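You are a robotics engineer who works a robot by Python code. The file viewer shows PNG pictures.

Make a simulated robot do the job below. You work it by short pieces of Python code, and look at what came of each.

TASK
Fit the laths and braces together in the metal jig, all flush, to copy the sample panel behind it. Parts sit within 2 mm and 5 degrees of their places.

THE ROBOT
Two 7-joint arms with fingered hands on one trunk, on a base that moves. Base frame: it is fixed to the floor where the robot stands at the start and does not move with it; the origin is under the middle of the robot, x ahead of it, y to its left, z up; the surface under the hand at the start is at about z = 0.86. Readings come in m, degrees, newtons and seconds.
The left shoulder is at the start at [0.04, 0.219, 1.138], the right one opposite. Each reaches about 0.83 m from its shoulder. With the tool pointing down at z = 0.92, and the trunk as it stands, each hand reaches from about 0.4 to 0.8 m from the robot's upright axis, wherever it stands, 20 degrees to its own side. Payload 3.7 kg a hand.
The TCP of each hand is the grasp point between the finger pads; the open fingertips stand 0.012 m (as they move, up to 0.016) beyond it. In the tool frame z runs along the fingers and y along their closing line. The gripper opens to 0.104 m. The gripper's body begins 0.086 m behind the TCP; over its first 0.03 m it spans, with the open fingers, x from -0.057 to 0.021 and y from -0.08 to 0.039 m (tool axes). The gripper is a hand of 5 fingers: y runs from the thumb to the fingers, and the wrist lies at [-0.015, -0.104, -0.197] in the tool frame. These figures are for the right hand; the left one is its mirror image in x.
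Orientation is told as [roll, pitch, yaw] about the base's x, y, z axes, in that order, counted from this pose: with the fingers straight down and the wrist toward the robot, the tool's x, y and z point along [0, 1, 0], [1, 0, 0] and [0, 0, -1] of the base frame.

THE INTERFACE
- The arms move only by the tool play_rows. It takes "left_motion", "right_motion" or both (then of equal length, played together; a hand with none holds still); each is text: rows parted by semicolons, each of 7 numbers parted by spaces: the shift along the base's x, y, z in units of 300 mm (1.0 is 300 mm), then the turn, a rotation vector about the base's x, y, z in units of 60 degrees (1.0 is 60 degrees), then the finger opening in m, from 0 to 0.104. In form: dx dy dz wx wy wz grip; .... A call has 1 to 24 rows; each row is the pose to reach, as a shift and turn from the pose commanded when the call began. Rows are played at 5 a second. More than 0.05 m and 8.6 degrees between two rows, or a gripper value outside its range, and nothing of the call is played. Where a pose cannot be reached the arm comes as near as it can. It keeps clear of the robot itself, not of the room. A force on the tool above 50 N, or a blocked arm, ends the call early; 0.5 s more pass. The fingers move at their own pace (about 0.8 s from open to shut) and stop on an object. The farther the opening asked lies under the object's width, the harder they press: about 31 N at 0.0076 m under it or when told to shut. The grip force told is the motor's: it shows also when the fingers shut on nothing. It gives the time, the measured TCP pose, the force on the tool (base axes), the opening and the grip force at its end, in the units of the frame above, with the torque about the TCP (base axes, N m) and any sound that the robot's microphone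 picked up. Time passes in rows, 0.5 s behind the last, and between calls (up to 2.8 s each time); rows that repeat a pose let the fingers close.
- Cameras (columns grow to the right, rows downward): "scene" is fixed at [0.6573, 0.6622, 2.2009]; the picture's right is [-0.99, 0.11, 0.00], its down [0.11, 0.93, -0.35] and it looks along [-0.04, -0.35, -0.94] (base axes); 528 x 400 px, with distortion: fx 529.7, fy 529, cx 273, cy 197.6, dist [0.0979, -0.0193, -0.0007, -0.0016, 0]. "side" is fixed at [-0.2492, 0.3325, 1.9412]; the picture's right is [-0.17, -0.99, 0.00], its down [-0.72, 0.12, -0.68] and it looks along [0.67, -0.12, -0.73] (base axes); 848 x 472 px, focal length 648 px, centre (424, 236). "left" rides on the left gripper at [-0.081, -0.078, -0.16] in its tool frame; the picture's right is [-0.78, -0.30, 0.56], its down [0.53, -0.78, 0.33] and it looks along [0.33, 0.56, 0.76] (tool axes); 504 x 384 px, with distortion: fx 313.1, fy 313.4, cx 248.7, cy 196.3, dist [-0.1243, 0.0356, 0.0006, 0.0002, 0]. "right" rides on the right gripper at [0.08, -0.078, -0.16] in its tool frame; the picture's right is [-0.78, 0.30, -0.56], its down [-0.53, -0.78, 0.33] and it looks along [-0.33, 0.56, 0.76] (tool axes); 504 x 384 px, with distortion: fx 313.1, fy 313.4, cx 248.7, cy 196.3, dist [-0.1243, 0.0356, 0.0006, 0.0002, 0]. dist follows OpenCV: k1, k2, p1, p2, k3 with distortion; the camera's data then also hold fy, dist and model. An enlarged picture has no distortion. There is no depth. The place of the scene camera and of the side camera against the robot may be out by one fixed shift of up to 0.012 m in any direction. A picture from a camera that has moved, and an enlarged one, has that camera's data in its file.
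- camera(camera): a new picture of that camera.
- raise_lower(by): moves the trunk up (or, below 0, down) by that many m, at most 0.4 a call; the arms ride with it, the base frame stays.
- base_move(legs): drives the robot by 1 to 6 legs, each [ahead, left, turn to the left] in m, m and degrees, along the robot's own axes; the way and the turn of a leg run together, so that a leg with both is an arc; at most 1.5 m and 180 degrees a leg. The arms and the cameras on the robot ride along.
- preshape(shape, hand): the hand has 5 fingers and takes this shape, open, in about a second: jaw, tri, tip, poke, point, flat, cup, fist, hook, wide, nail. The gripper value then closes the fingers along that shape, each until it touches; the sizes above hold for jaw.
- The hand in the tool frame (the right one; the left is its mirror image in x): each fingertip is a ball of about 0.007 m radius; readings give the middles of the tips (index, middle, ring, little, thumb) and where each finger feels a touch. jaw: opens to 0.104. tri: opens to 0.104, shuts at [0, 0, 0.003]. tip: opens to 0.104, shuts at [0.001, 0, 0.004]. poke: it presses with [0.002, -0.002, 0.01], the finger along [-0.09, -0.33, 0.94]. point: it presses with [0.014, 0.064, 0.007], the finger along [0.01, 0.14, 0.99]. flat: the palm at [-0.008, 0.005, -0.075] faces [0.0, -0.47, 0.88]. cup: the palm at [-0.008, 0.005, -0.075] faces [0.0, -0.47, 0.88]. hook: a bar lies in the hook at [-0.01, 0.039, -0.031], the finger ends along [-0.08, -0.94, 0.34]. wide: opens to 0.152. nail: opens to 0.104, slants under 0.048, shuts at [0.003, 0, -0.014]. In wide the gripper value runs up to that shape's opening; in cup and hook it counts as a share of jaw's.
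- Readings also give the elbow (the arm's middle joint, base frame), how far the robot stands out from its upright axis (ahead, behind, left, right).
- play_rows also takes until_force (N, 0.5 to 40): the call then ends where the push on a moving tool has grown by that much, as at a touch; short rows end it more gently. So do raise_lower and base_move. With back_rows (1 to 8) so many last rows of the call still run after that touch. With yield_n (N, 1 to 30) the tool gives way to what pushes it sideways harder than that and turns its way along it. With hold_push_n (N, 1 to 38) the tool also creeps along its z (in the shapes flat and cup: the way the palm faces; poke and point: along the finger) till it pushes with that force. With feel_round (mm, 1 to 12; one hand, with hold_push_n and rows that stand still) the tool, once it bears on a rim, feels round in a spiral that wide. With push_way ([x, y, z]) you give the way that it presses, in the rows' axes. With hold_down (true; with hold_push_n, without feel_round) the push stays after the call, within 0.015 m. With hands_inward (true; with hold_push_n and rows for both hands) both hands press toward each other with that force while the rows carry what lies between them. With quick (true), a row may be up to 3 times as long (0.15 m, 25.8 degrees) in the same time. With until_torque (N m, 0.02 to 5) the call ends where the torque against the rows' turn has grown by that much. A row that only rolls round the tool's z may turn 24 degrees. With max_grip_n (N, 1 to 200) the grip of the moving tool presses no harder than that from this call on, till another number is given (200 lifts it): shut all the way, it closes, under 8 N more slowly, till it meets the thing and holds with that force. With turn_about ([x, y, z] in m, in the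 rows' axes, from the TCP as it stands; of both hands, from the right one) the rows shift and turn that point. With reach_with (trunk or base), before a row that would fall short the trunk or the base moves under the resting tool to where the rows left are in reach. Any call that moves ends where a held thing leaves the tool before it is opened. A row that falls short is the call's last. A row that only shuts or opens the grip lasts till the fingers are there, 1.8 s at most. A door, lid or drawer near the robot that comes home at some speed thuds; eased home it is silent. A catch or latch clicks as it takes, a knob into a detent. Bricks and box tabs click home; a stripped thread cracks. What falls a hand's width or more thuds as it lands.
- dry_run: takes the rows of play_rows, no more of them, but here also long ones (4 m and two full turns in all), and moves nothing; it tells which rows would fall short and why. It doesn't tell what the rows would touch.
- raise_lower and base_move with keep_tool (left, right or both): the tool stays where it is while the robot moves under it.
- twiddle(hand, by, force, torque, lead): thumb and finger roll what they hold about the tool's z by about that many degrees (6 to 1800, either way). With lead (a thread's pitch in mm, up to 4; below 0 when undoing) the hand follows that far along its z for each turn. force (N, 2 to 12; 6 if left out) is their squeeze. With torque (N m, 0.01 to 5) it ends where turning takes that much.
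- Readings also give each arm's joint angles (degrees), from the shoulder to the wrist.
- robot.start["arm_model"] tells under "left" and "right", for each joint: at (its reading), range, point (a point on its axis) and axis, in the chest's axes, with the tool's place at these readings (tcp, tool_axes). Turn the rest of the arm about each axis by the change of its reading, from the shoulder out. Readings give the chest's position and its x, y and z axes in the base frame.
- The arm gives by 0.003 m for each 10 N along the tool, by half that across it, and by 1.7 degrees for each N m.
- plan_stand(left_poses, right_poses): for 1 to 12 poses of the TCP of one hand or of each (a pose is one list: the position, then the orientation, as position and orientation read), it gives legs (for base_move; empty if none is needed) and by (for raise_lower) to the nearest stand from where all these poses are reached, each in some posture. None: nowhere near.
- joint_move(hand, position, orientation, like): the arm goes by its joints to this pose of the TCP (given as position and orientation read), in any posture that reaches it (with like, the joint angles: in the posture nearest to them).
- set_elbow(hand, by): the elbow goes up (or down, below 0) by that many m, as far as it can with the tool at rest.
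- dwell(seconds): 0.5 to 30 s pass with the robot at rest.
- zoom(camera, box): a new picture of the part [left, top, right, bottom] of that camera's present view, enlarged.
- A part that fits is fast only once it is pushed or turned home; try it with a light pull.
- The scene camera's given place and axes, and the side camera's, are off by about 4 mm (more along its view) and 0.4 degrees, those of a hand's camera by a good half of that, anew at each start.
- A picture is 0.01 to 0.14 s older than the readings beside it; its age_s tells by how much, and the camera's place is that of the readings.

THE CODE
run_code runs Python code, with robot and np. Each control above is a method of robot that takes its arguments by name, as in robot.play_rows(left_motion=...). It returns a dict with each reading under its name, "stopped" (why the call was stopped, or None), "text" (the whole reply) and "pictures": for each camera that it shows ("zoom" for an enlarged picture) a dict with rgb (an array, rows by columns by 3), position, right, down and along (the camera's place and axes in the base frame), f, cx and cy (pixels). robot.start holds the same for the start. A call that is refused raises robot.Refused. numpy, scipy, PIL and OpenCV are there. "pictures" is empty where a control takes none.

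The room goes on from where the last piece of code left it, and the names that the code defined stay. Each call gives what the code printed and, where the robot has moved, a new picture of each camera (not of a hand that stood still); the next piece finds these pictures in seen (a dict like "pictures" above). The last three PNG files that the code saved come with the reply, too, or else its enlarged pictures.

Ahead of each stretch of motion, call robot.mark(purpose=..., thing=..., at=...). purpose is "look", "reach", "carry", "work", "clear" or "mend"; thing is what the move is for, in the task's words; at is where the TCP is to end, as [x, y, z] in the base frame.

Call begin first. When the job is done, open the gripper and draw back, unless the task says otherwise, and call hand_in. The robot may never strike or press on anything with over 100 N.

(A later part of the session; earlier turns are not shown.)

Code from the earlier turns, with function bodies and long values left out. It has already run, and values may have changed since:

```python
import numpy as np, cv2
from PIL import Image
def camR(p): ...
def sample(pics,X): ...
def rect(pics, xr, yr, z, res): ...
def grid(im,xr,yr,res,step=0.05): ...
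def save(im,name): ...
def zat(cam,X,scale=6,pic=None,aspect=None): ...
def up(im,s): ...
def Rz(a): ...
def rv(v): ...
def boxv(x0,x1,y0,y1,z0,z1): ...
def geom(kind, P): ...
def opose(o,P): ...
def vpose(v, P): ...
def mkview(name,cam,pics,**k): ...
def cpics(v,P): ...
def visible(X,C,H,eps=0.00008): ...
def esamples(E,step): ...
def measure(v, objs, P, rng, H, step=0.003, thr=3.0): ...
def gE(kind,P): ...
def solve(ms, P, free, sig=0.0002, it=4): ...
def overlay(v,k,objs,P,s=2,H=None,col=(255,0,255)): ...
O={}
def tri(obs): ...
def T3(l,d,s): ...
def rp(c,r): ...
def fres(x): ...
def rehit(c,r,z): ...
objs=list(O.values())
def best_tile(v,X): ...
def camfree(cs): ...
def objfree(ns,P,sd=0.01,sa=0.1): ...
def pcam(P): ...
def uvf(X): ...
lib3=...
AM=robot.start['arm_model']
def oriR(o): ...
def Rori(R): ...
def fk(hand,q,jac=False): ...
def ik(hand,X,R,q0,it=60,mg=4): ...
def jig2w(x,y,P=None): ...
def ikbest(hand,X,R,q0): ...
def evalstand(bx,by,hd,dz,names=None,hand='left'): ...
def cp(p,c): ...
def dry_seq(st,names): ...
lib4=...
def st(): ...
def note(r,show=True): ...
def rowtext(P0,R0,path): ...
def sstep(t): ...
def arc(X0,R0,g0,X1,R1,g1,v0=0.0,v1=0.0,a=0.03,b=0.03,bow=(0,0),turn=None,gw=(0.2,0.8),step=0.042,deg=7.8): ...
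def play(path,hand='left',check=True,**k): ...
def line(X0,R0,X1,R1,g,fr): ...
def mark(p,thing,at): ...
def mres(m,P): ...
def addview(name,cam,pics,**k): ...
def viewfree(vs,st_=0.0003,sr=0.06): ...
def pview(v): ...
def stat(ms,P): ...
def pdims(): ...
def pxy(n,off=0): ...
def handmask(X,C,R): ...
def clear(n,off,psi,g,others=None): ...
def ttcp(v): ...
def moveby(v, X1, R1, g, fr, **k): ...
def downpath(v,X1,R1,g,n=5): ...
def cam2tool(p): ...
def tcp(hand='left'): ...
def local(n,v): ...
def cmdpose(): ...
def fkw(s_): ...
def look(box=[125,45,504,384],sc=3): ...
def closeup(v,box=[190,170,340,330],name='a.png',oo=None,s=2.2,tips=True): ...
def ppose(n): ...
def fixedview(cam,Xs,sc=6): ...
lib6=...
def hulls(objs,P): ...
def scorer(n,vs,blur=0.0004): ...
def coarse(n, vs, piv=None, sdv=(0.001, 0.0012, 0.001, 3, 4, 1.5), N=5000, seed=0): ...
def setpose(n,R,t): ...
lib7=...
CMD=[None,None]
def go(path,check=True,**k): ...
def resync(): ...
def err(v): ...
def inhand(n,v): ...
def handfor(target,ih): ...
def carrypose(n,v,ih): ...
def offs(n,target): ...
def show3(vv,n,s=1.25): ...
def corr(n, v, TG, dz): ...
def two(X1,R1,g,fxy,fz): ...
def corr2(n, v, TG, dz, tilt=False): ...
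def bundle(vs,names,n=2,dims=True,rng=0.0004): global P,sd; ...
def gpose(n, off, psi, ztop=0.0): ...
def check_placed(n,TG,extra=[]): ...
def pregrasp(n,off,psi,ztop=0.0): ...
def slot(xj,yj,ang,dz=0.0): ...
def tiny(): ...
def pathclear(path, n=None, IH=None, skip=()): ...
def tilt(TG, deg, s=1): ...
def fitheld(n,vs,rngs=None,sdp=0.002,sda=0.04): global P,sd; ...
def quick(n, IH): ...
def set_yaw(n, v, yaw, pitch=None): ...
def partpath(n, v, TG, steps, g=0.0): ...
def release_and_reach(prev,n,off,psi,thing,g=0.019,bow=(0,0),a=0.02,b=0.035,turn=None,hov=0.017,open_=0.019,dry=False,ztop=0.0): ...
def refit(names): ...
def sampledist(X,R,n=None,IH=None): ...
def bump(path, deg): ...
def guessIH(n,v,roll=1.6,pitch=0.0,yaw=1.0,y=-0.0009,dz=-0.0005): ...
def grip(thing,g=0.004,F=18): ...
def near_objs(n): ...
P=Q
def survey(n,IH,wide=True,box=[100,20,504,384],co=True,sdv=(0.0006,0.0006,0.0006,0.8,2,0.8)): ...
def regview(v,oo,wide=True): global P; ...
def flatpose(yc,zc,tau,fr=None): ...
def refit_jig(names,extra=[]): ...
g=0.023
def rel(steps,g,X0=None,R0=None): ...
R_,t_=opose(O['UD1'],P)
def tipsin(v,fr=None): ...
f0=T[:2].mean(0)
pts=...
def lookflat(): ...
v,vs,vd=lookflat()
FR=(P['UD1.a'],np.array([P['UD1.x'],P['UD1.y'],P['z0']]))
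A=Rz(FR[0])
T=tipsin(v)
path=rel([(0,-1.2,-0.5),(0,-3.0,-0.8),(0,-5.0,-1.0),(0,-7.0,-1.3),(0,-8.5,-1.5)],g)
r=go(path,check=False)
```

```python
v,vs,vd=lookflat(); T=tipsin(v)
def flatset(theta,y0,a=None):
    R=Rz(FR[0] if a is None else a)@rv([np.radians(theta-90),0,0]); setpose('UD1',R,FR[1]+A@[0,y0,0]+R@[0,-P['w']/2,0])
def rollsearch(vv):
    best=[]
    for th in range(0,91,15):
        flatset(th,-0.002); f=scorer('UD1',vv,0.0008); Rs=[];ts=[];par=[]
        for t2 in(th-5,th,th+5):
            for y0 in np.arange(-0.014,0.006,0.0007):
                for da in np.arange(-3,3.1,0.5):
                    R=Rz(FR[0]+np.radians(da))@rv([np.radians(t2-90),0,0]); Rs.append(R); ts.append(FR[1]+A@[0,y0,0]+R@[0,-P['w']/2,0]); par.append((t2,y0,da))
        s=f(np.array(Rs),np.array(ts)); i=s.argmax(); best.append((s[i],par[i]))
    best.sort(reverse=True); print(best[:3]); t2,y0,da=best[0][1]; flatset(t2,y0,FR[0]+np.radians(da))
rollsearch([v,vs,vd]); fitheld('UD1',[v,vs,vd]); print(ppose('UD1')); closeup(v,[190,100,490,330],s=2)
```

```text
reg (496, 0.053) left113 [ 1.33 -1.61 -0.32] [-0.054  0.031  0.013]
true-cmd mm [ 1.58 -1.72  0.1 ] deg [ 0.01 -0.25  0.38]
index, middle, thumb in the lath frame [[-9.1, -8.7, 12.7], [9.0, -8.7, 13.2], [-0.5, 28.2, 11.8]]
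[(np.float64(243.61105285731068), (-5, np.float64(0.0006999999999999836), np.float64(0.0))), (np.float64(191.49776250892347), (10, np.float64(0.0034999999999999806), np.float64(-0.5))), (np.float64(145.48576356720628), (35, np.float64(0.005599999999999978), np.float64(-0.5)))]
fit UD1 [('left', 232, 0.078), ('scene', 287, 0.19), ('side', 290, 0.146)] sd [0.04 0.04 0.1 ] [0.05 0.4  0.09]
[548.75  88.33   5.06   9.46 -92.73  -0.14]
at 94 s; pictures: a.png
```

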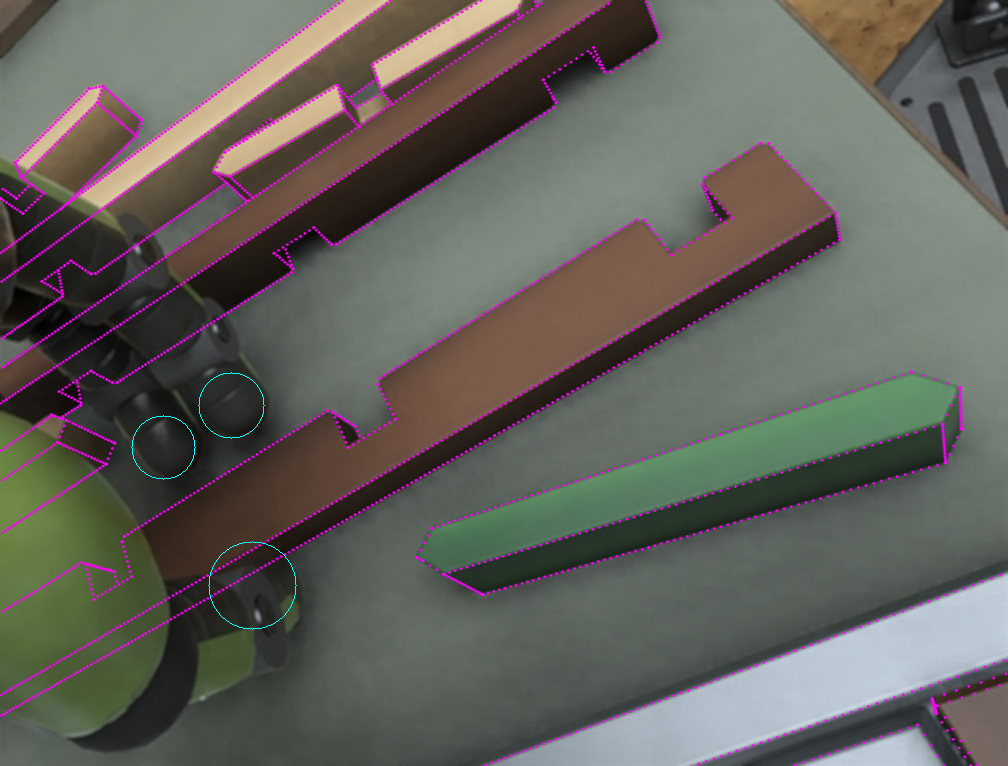

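```python
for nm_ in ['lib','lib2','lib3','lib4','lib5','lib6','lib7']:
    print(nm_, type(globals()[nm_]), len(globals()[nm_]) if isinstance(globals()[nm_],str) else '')
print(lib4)
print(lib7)
a_=robot.camera(camera='left'); b_=robot.zoom(camera='scene',box=[200,30,460,230]); c_=robot.camera(camera='side')
Image.fromarray(a_['pictures']['left']['rgb']).save('a.png'); Image.fromarray(b_['pictures']['zoom']['rgb']).save('b.png'); Image.fromarray(c_['pictures']['side']['rgb']).save('c.png')
```

```text
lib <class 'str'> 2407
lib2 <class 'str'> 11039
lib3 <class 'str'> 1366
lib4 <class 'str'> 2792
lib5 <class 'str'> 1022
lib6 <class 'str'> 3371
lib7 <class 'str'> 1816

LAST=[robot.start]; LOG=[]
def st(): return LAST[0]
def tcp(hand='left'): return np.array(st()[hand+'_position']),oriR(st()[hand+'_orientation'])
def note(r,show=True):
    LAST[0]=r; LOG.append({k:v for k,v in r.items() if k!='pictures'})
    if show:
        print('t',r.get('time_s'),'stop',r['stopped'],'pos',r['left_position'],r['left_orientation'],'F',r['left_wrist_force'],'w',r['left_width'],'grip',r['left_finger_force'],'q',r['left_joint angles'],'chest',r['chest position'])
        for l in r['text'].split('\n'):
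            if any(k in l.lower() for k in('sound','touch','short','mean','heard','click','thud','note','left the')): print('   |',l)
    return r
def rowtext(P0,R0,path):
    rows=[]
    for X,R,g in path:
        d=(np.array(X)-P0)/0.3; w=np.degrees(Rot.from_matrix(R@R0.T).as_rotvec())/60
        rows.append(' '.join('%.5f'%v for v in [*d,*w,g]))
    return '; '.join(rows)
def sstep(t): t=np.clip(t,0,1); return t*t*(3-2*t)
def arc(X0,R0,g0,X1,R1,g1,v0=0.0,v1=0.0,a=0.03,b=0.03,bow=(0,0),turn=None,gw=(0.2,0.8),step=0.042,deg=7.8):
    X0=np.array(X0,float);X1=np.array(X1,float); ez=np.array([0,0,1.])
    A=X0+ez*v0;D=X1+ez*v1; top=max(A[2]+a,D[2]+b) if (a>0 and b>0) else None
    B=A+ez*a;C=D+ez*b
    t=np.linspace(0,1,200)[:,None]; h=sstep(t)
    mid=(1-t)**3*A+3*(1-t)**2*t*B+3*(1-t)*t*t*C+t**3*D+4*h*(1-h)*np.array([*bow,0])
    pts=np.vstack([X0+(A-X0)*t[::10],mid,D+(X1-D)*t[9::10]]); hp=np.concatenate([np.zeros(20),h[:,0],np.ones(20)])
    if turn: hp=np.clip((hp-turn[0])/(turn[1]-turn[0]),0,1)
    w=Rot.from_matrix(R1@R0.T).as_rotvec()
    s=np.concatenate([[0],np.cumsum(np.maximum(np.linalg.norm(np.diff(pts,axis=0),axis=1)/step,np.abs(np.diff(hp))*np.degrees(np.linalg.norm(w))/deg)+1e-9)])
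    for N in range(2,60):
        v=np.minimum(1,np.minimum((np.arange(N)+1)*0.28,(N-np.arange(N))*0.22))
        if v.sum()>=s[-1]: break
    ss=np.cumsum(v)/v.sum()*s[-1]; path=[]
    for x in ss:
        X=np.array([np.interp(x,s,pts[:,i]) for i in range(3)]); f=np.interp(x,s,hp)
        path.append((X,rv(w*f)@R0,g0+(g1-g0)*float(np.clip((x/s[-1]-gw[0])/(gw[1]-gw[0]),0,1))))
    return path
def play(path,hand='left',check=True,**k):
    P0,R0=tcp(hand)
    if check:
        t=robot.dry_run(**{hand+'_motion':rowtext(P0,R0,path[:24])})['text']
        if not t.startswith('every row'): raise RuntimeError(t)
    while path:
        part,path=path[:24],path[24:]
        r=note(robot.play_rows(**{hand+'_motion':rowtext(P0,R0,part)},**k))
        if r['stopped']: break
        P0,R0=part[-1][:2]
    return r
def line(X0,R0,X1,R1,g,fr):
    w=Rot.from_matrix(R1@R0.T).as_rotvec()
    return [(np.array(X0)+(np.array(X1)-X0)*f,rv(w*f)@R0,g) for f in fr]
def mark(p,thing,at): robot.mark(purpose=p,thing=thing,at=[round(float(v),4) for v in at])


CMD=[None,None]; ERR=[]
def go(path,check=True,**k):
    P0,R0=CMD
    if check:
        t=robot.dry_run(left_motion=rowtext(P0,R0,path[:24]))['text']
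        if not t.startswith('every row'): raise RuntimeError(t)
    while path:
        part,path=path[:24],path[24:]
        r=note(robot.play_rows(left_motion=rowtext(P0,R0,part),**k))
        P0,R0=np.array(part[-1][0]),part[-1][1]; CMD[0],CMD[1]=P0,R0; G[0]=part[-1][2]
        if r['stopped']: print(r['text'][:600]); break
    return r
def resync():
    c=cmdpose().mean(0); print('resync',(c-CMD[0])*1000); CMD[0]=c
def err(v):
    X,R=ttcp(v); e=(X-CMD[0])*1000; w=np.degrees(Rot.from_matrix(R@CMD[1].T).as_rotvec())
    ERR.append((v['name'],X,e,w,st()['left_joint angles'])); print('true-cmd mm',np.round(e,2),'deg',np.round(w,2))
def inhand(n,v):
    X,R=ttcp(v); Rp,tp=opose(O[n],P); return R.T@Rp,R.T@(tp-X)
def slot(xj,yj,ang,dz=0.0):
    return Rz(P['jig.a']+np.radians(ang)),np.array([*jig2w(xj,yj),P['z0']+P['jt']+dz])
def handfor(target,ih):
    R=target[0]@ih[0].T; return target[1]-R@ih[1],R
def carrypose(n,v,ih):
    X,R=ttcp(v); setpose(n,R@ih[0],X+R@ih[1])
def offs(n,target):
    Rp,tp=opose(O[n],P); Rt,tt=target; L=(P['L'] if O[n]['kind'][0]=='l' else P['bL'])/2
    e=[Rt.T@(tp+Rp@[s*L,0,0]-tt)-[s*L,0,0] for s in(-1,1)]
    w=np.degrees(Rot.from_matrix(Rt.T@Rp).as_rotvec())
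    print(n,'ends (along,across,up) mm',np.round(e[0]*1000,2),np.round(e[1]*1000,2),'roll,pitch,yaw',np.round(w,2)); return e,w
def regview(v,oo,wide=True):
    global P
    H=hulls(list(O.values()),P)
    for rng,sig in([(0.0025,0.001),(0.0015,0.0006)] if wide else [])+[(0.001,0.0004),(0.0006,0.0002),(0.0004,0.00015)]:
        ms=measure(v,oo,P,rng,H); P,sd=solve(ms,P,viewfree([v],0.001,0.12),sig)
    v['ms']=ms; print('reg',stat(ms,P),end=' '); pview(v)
at 94 s; pictures: a.png, b.png, c.png
```

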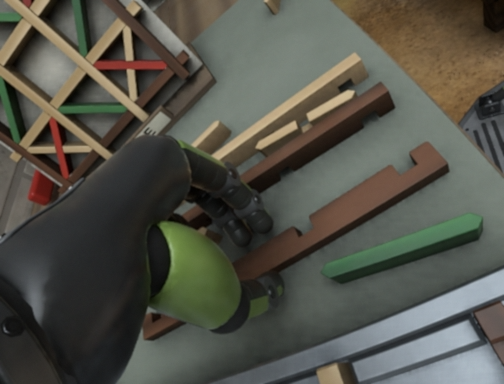

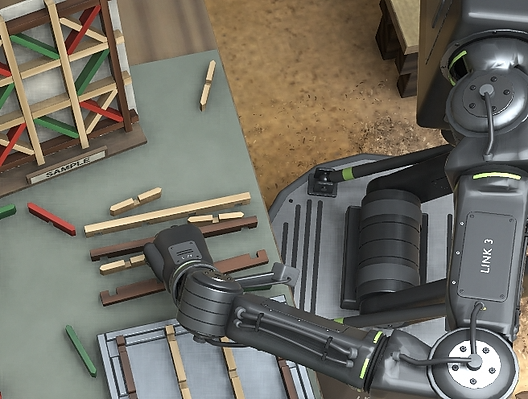

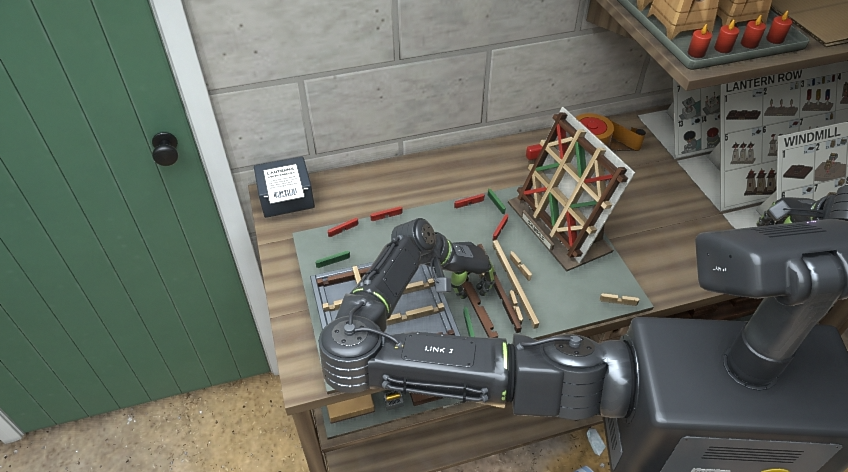

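```python
v,vs,vd=lookflat(); tipsin(v)
print(np.array(st()['left_fingertips'])*1000)
Rp,tp=opose(O['UD1'],P); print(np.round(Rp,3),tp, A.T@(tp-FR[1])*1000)
print(st()['left_joint angles'], [j['range'] for j in AM['left']['joints']] if 'joints' in AM['left'] else AM['left'])
pp=P['p'] if 'p' in P else 0.066
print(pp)
FV=(P['jig.a'],slot(-0.009,-0.5*pp,0)[1])
for tau,yc,zc in[(35,1,25),(38,1,25),(-30,4,22),(-35,4,22),(-40,4,22),(-45,4,22)]:
    X1,R1=flatpose(yc,zc,tau,FV)
    path=arc(CMD[0],CMD[1],0.012,X1,R1,0.012,0.01,0.005)
    print(tau,X1,len(path),robot.dry_run(left_motion=rowtext(*CMD,path[:24]))['text'][:300])
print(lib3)
```

```text
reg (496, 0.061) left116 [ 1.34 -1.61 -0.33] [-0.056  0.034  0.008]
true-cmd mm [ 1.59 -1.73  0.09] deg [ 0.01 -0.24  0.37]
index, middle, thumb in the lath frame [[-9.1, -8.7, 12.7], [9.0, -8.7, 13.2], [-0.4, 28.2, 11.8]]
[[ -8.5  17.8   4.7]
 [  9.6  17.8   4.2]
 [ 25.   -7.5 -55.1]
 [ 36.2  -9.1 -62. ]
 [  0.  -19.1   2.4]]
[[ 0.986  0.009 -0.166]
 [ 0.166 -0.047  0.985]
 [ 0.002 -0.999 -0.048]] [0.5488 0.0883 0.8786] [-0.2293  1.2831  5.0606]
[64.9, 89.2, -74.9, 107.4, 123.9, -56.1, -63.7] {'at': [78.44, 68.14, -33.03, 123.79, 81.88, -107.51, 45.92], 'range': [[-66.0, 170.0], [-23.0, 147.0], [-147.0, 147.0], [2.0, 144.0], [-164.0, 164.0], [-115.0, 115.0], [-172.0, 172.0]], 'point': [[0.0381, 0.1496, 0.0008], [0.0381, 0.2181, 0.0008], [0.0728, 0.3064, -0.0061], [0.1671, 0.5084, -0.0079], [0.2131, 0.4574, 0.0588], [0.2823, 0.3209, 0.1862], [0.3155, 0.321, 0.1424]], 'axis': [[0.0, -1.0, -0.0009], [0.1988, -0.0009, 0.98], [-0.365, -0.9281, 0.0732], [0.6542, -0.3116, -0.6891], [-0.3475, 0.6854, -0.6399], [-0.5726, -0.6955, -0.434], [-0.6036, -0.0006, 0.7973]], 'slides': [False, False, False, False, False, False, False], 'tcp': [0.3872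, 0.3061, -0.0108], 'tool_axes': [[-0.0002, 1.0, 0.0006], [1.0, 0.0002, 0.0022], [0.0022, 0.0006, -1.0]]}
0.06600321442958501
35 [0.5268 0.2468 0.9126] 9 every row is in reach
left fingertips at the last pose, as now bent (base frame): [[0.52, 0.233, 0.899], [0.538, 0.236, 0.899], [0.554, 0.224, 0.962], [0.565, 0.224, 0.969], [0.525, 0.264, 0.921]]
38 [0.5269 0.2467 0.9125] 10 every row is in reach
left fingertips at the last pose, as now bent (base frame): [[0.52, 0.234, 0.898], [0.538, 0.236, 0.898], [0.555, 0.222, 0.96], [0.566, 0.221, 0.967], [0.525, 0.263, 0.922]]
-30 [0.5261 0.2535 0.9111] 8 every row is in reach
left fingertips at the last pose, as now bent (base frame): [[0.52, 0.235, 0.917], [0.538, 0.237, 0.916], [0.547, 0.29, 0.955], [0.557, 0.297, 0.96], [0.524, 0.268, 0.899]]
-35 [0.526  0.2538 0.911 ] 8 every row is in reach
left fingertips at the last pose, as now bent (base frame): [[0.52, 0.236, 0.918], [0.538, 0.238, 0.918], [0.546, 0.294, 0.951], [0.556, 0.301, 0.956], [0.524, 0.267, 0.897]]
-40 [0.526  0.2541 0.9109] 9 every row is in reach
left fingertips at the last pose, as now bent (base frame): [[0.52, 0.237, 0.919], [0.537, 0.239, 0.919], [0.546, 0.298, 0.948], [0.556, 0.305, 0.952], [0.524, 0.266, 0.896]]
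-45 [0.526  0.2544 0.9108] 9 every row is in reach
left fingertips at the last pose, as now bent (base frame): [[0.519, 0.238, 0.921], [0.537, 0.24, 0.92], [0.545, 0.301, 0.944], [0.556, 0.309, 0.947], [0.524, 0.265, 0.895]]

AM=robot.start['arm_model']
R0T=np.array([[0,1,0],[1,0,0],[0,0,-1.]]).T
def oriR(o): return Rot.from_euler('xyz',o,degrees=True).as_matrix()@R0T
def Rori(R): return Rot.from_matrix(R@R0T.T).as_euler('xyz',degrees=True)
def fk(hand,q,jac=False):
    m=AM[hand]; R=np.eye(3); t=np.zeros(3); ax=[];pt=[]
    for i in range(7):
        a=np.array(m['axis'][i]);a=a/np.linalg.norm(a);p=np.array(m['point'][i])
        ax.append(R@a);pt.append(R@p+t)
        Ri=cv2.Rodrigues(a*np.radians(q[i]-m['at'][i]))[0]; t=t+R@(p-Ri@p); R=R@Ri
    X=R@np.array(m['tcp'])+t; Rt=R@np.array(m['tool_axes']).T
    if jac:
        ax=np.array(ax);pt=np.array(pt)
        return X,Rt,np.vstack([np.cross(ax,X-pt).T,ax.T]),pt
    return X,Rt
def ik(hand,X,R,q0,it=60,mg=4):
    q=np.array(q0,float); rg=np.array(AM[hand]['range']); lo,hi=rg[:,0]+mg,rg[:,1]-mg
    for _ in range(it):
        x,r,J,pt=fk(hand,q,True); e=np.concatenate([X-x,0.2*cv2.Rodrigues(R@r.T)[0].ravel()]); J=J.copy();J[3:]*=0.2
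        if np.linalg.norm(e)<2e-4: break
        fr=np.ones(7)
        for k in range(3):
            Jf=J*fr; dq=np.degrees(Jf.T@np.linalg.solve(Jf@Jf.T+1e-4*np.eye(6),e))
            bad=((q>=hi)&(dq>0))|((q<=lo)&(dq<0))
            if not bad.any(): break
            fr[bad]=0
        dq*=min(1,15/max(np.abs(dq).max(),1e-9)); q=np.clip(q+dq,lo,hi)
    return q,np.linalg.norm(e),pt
at 94 s; pictures: scene, side, 855_zoom.png, 856_zoom.png, 857_zoom.png
```

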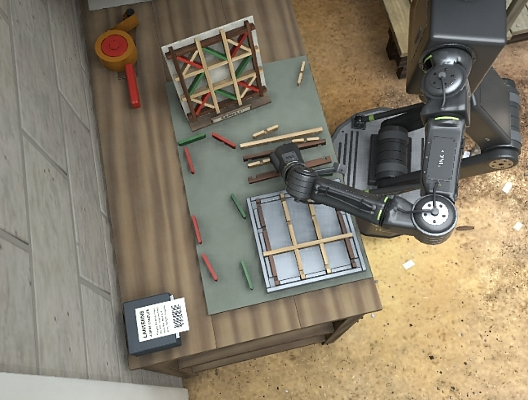

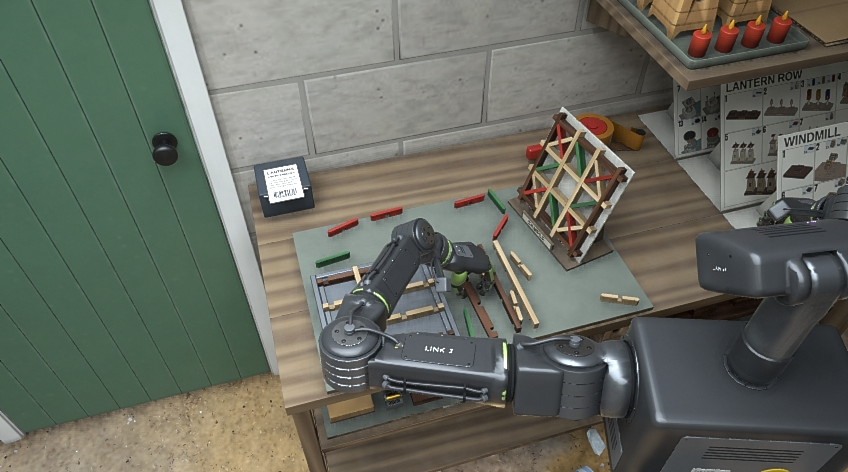

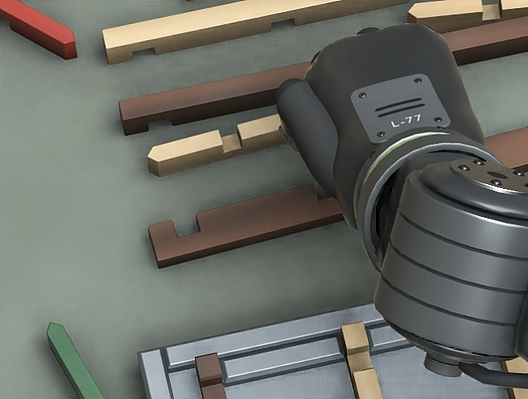

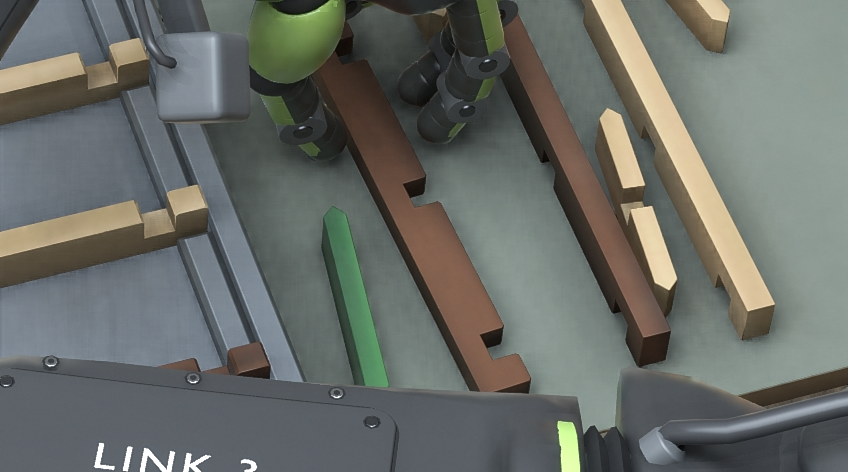

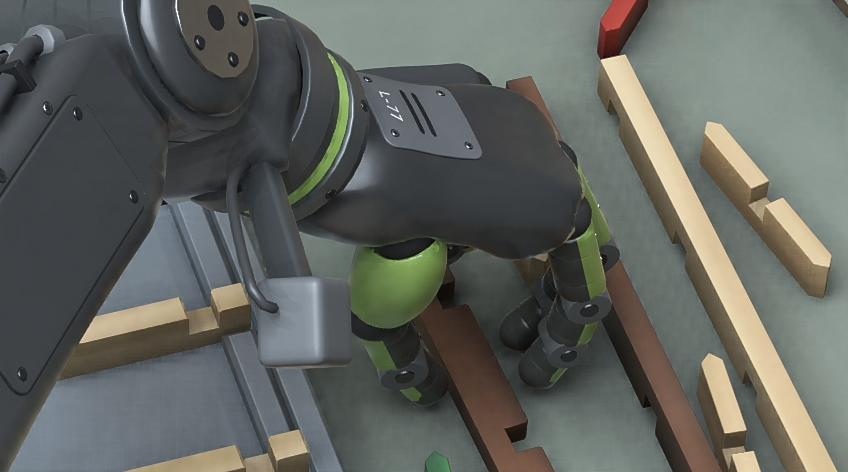

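```python
path=rel([(0,0.4,-2.2,1.1),(0,0.7,-3.6,1.9)],0.023)
X1,R1=path[-1][:2]
path+=[(X1,R1,0.012)]
mark('mend','dark lath lying on its side',X1)
go(path,max_grip_n=26)
print(np.array(st()['left_fingertips'])*1000)
```

```text
t 95.8 stop None pos [0.5459, 0.0969, 0.8899] [0.4, -3.4, -80.4] F [-0.3, 1.2, 6.5] w 0.0141 grip 13.3 q [65.2, 88.8, -74.5, 108.1, 121.4, -56.7, -61.1] chest [0.1004, -0.1553, 1.1319]
   | left_touch: [[-0.0105, 0.0105, 0.01], [0.0076, 0.0113, 0.0095], -, -, [-0.0002, -0.0044, 0.0032]]
[[ -7.5  11.7   3.3]
 [  9.1  12.6   3.8]
 [ 24.8  -7.2 -60. ]
 [ 35.5  -7.6 -66.2]
 [ -0.5  -9.8   1.1]]
at 96 s; pictures: scene, left, side
```

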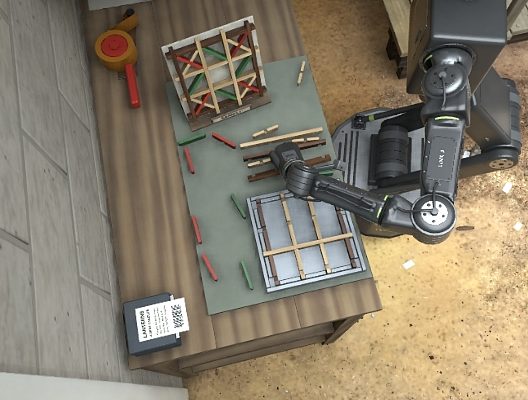

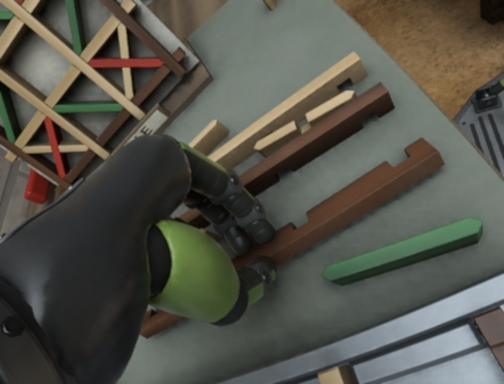

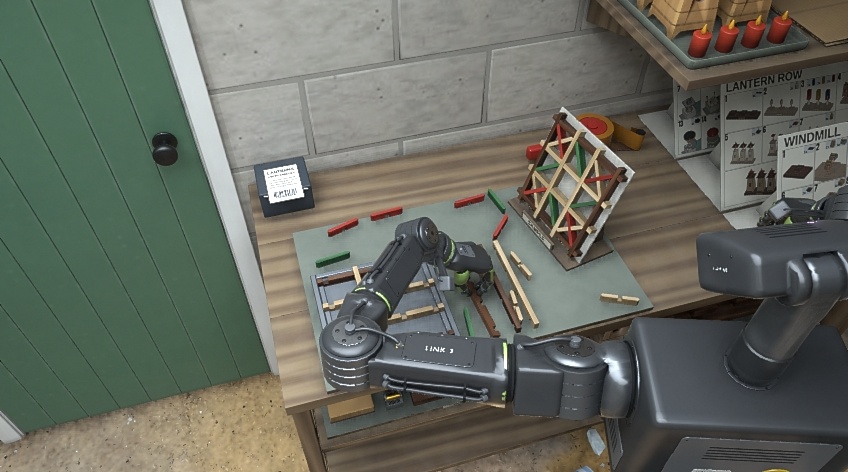

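```python
v,vs,vd=lookflat(); tipsin(v)
fitheld('UD1',[v,vs,vd]) if 'vv' in fitheld.__code__.co_varnames or True else None
Rp,tp=opose(O['UD1'],P); print(np.round(Rp,3),tp, A.T@(tp-FR[1])*1000)
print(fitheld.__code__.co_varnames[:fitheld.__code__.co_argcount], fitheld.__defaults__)
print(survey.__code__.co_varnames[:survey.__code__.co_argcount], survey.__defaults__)
print(lib6)
```

```text
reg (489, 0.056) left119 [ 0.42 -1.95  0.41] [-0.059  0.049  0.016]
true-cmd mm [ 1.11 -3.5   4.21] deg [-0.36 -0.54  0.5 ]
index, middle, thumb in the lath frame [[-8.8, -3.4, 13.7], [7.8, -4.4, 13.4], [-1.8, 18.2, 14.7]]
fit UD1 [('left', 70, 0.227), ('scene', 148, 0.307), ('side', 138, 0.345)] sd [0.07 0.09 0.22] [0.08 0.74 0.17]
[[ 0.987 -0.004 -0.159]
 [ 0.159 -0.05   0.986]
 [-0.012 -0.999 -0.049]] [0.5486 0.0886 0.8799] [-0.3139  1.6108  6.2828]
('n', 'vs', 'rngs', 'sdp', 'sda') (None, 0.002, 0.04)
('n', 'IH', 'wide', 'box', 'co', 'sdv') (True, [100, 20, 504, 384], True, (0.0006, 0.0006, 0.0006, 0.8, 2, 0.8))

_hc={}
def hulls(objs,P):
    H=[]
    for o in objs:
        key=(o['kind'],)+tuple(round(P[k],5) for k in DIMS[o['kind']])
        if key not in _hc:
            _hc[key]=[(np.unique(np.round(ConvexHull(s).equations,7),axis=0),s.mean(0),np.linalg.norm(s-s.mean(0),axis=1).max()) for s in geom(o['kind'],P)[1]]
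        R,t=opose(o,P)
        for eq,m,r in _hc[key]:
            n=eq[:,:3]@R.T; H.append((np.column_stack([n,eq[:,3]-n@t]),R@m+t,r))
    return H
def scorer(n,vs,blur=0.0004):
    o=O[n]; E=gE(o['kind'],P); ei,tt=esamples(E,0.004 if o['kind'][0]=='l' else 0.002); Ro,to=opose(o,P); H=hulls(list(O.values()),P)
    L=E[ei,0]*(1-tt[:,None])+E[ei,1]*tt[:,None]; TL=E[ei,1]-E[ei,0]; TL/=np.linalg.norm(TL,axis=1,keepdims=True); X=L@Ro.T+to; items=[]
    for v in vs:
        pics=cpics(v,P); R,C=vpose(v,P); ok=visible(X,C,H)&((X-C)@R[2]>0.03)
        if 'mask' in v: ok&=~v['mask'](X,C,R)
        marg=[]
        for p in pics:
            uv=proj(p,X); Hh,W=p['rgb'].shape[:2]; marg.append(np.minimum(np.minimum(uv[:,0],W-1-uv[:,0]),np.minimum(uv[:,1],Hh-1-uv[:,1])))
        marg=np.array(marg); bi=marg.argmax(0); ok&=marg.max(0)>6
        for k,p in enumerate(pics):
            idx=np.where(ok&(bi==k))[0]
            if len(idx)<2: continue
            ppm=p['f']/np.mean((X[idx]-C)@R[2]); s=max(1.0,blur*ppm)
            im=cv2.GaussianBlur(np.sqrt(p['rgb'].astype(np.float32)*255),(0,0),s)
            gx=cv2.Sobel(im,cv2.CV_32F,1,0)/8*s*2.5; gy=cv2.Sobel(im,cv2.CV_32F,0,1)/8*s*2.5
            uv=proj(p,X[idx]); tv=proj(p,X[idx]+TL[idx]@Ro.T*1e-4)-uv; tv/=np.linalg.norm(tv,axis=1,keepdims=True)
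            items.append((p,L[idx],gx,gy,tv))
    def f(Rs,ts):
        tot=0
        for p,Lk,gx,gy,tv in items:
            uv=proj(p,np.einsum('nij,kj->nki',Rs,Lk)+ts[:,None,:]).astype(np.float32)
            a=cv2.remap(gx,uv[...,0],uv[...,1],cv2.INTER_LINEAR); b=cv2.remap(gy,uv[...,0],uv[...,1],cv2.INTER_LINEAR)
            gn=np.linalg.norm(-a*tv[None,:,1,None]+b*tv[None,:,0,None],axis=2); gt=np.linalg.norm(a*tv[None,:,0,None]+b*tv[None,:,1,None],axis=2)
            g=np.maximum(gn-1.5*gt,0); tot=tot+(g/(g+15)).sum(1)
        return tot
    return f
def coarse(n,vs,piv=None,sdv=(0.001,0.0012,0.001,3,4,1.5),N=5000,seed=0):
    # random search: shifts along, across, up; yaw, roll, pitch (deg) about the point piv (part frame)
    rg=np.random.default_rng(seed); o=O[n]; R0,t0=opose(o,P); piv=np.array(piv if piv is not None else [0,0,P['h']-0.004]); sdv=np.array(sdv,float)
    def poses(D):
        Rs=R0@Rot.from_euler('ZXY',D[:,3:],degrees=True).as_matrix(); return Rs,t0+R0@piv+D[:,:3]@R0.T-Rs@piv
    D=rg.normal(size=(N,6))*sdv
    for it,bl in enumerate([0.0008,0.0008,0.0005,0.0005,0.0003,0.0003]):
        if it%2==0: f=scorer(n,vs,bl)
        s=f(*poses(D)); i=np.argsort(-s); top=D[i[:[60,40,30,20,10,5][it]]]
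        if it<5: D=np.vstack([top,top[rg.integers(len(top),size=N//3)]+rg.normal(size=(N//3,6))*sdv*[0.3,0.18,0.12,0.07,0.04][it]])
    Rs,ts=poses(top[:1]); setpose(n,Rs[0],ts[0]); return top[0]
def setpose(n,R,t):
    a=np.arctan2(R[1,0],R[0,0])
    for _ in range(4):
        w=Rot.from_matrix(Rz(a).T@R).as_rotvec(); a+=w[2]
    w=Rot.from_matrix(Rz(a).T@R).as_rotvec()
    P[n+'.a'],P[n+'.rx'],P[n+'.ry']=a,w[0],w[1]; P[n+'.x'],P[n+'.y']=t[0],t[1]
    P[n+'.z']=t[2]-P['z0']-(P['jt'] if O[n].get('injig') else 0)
at 96 s; pictures: 879_zoom.png, 880_zoom.png, 881_zoom.png
```

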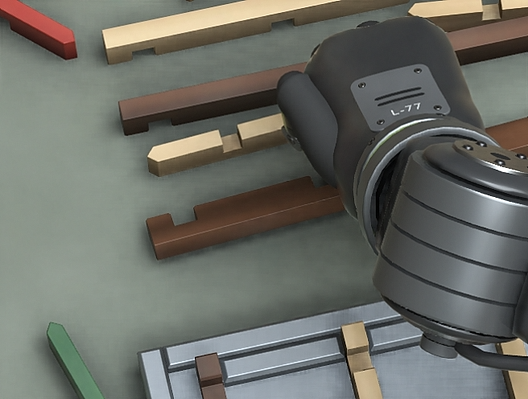

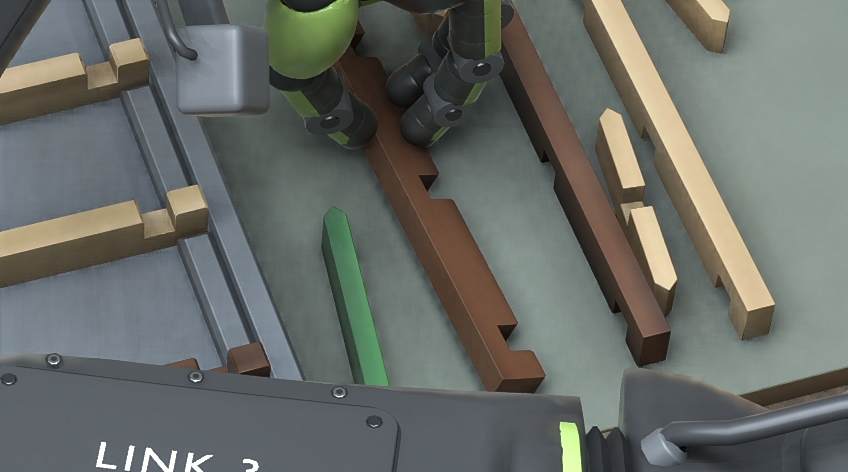

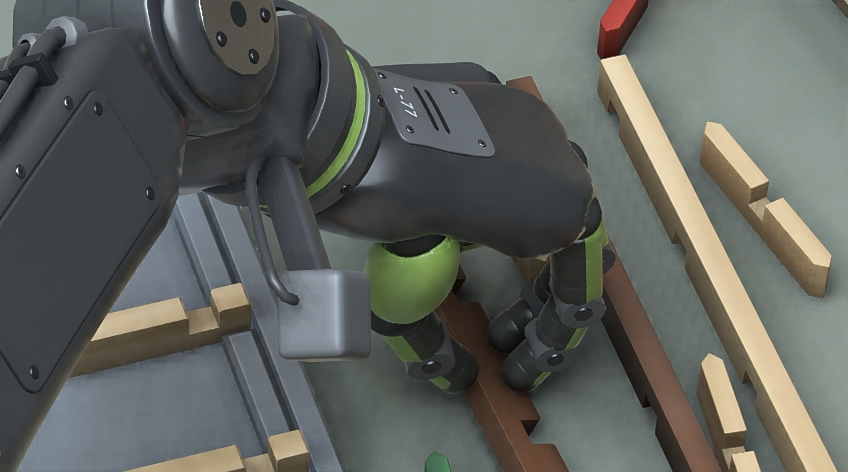

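```python
tiny()
rollsearch([v,vs,vd]); fitheld('UD1',[v,vs,vd],None,0.002,0.1)
Rp,tp=opose(O['UD1'],P); print(np.round(A.T@Rp,3),A.T@(tp-FR[1])*1000)
th=np.degrees(np.arctan2((A.T@Rp)[2,2],(A.T@Rp)[1,2])); print('theta',th)
for yy in(-1,1):
    for zz in(0,1): print(yy,zz,np.round(A.T@(tp+Rp@[0,yy*P['w']/2,zz*P['h']]-FR[1])*1000,1))
print(st()['text'])
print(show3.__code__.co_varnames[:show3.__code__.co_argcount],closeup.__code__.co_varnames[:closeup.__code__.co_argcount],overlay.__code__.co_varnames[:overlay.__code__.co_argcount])
show3('UD1',[v,vs,vd]) if show3.__code__.co_argcount==2 else None
```

```text
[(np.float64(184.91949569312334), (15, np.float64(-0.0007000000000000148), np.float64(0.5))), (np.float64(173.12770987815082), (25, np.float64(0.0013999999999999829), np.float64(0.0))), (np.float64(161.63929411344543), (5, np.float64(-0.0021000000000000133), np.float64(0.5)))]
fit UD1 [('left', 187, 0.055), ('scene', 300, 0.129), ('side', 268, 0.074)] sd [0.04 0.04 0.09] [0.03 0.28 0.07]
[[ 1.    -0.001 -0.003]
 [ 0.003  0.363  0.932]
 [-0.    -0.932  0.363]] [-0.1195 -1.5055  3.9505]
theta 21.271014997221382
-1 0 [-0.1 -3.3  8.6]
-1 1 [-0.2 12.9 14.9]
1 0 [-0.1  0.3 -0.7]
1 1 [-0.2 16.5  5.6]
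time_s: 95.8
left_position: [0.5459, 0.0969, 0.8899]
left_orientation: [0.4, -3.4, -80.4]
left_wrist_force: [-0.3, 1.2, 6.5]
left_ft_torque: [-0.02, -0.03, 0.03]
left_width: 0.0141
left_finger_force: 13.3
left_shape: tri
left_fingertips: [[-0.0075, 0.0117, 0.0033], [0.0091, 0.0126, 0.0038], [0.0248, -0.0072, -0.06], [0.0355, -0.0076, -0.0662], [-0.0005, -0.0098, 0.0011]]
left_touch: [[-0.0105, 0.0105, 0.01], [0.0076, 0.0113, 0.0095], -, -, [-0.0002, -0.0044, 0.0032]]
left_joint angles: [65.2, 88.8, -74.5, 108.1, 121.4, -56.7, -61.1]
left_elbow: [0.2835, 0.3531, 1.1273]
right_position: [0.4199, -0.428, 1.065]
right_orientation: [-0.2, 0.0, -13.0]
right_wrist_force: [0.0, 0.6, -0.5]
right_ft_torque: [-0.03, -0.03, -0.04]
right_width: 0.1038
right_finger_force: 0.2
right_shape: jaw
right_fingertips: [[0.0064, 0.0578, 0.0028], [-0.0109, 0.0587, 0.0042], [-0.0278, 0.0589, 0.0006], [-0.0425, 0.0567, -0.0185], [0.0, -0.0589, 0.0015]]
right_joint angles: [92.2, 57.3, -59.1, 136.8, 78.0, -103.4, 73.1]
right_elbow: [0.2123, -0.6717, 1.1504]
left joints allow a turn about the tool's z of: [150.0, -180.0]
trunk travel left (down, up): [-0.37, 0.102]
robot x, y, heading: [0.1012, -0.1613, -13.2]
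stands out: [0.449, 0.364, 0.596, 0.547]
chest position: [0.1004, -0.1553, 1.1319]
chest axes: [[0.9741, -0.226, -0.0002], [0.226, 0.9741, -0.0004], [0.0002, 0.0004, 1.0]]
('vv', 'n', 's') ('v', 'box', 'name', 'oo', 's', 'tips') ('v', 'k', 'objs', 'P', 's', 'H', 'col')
at 96 s; pictures: t.png
```

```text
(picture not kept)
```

```python
path=rel([(0,-0.5,-0.2,0.5),(0,-1.8,-0.4,1.2),(0,-3.2,-0.6,2),(0,-4.6,-0.6,2),(0,-6.0,-0.6,2),(0,-7.4,-0.6,2),(0,-8.8,-0.5,2),(0,-10,-0.3,2),(0,-10,-0.3,2)],0.019)
mark('mend','dark lath lying on its side',path[-1][0])
go(path)
print(np.array(st()['left_fingertips'])*1000)
```

```text
t 98.6 stop None pos [0.5476, 0.0864, 0.8857] [0.0, -1.4, -80.6] F [0.7, 0.1, 0.7] w 0.0201 grip 0.0 q [65.5, 86.7, -74.0, 108.8, 117.5, -57.4, -56.8] chest [0.1002, -0.1549, 1.1326]
   | left_touch: [[-0.0092, 0.0093, 0.006], [0.0096, 0.0113, 0.0058], -, -, [-0.0006, -0.0074, 0.0044]]
[[ -9.1  15.1   5.5]
 [  9.6  16.1   4.6]
 [ 25.5  -5.5 -64.4]
 [ 36.4  -6.3 -68.7]
 [  0.7 -13.4   0.4]]
at 99 s; pictures: scene, left, side
```

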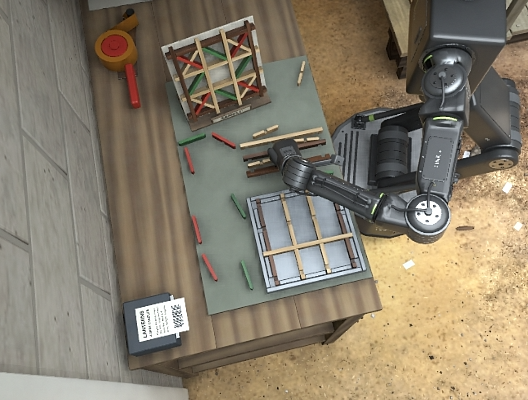

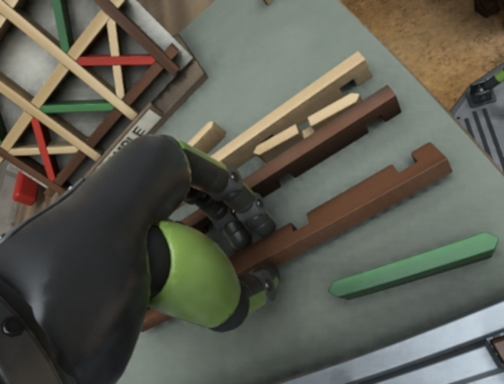

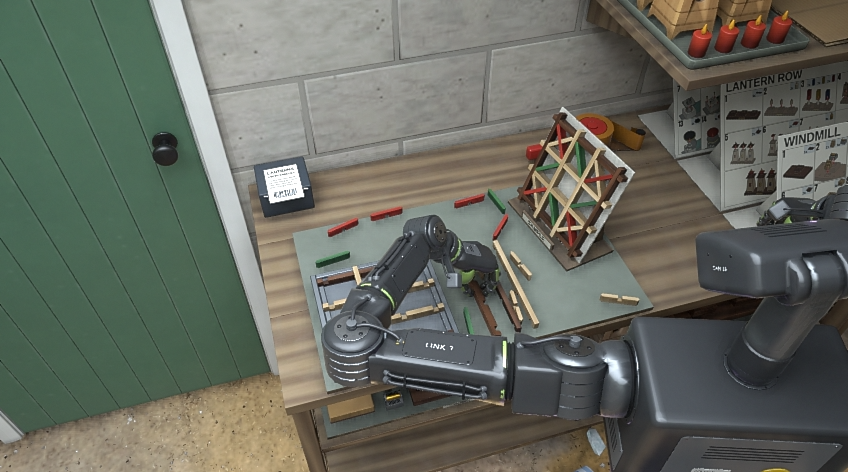

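```python
v,vs,vd=lookflat(); tipsin(v)
rollsearch([v,vs,vd]); fitheld('UD1',[v,vs,vd],None,0.002,0.1)
def corners():
    Rp,tp=opose(O['UD1'],P)
    th=np.degrees(np.arctan2((A.T@Rp)[2,2],(A.T@Rp)[1,2])); print('theta',th,'a',np.degrees(P['UD1.a']))
    for yy in(-1,1):
        for zz in(0,1): print(yy,zz,np.round(A.T@(tp+Rp@[0,yy*P['w']/2,zz*P['h']]-FR[1])*1000,1))
corners()
```

```text
reg (427, 0.075) left122 [ 1.47 -1.68 -0.53] [-0.035  0.012  0.024]
true-cmd mm [ 1.55 -2.75  0.84] deg [-0.34 -0.19  0.32]
index, middle, thumb in the lath frame [[-9.9, -16.1, 7.6], [8.8, -17.1, 8.6], [0.0, 12.5, 12.0]]
[(np.float64(173.38753549190494), (20, np.float64(-0.007700000000000007), np.float64(-3.0))), (np.float64(163.99821081089544), (25, np.float64(-0.006300000000000009), np.float64(-3.0))), (np.float64(157.23362554947192), (5, np.float64(-0.009800000000000005), np.float64(-2.5)))]
fit UD1 [('left', 170, 0.023), ('scene', 280, 0.154), ('side', 268, 0.07)] sd [0.04 0.05 0.11] [0.03 0.3  0.09]
theta 21.044461665155648 a 6.816661927169171
-1 0 [ -0.7 -11.3   8.7]
-1 1 [ 0.1  5.  14.9]
1 0 [-0.5 -7.7 -0.6]
1 1 [0.3 8.5 5.6]
at 99 s; pictures: 896_zoom.png, 897_zoom.png, 898_zoom.png
```

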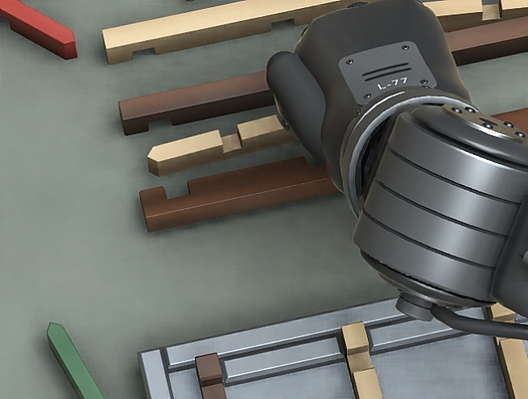

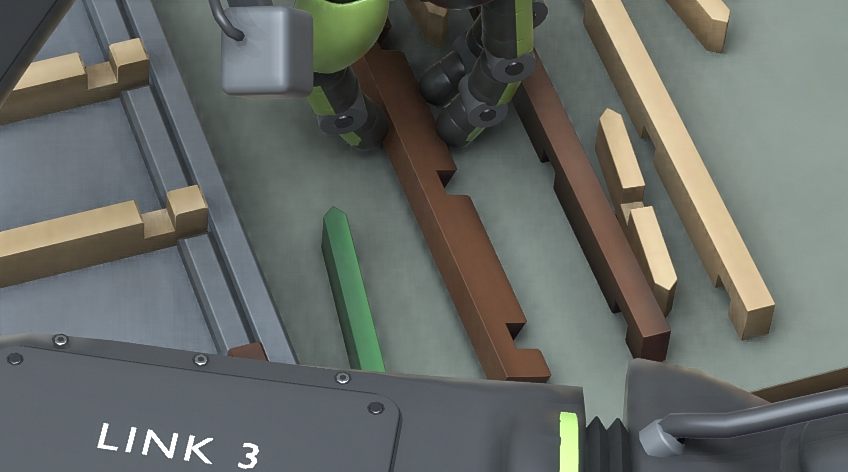

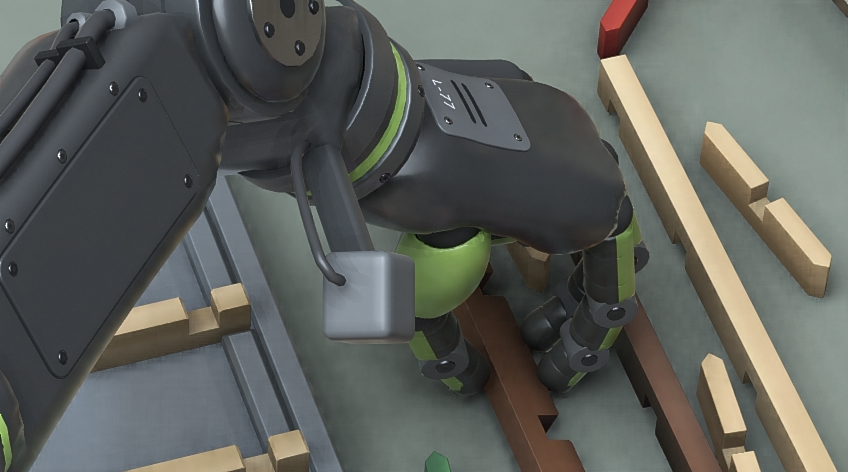

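```python
X1,R1=CMD
mark('mend','dark lath lying on its side',X1)
go([(X1,R1,0.0158)],check=False)
print(np.array(st()['left_fingertips'])*1000)
```

```text
t 99.5 stop None pos [0.5478, 0.0879, 0.888] [0.2, -1.5, -80.6] F [-0.1, -0.2, 5.5] w 0.0169 grip 5.0 q [65.6, 86.8, -73.9, 108.8, 117.7, -57.6, -56.7] chest [0.099, -0.1552, 1.1311]
   | left_mean force: [0.41, 0.13, 3.7]
   | left_touch: [[-0.0082, 0.0093, 0.0068], [0.0078, 0.0118, 0.0089], -, -, [0.0001, -0.0064, 0.0037]]
   | right_mean force: [0.17, 0.13, -0.01]
[[ -8.6  11.8   2.7]
 [  9.4  14.3   3. ]
 [ 24.8  -6.3 -62.4]
 [ 36.9  -7.6 -68.4]
 [ -0.5 -11.7   1.7]]
at 99 s; pictures: scene, left, side
```

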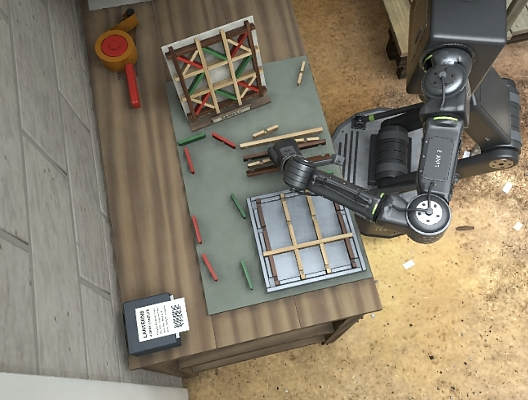

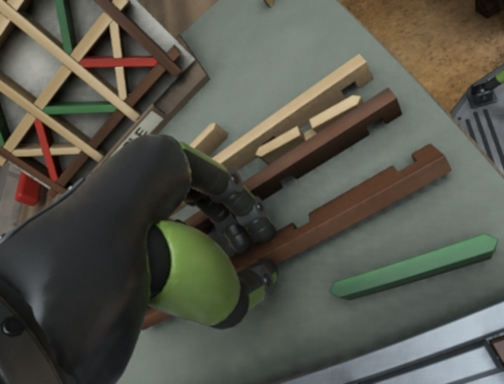

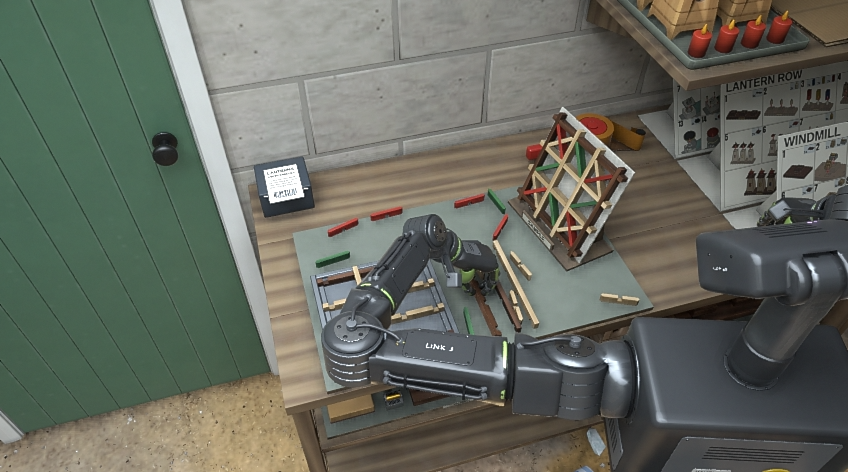

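```python
v,vs,vd=lookflat(); tipsin(v)
coarse('UD1',[v,vs,vd],[0,0,0.008],(0.0006,0.001,0.001,2,10,0.8)); fitheld('UD1',[v,vs,vd],None,0.002,0.1)
corners(); IH=inhand('UD1',v); print(np.round(IH[0],3),IH[1]*1000)
```

```text
reg (426, 0.077) left125 [ 0.49 -0.96 -0.65] [-0.023 -0.028 -0.049]
true-cmd mm [ 1.41 -2.65  3.22] deg [-0.51 -0.28  0.41]
index, middle, thumb in the lath frame [[-9.5, -12.6, 12.8], [8.5, -15.2, 12.5], [-1.3, 10.9, 13.1]]
fit UD1 [('left', 166, 0.034), ('scene', 279, 0.08), ('side', 240, 0.053)] sd [0.04 0.05 0.11] [0.02 0.21 0.09]
theta 32.43087802737996 a 6.751917836949186
-1 0 [ -0.9 -12.5   7.5]
-1 1 [-0.2  2.2 16.8]
1 0 [-0.7 -7.1 -0.9]
1 1 [0.1 7.6 8.4]
[[ 0.999  0.024  0.041]
 [ 0.047 -0.559 -0.828]
 [ 0.003  0.829 -0.56 ]] [ 0.0872  7.4998 12.0894]
at 99 s; pictures: 912_zoom.png, 913_zoom.png, 914_zoom.png
```

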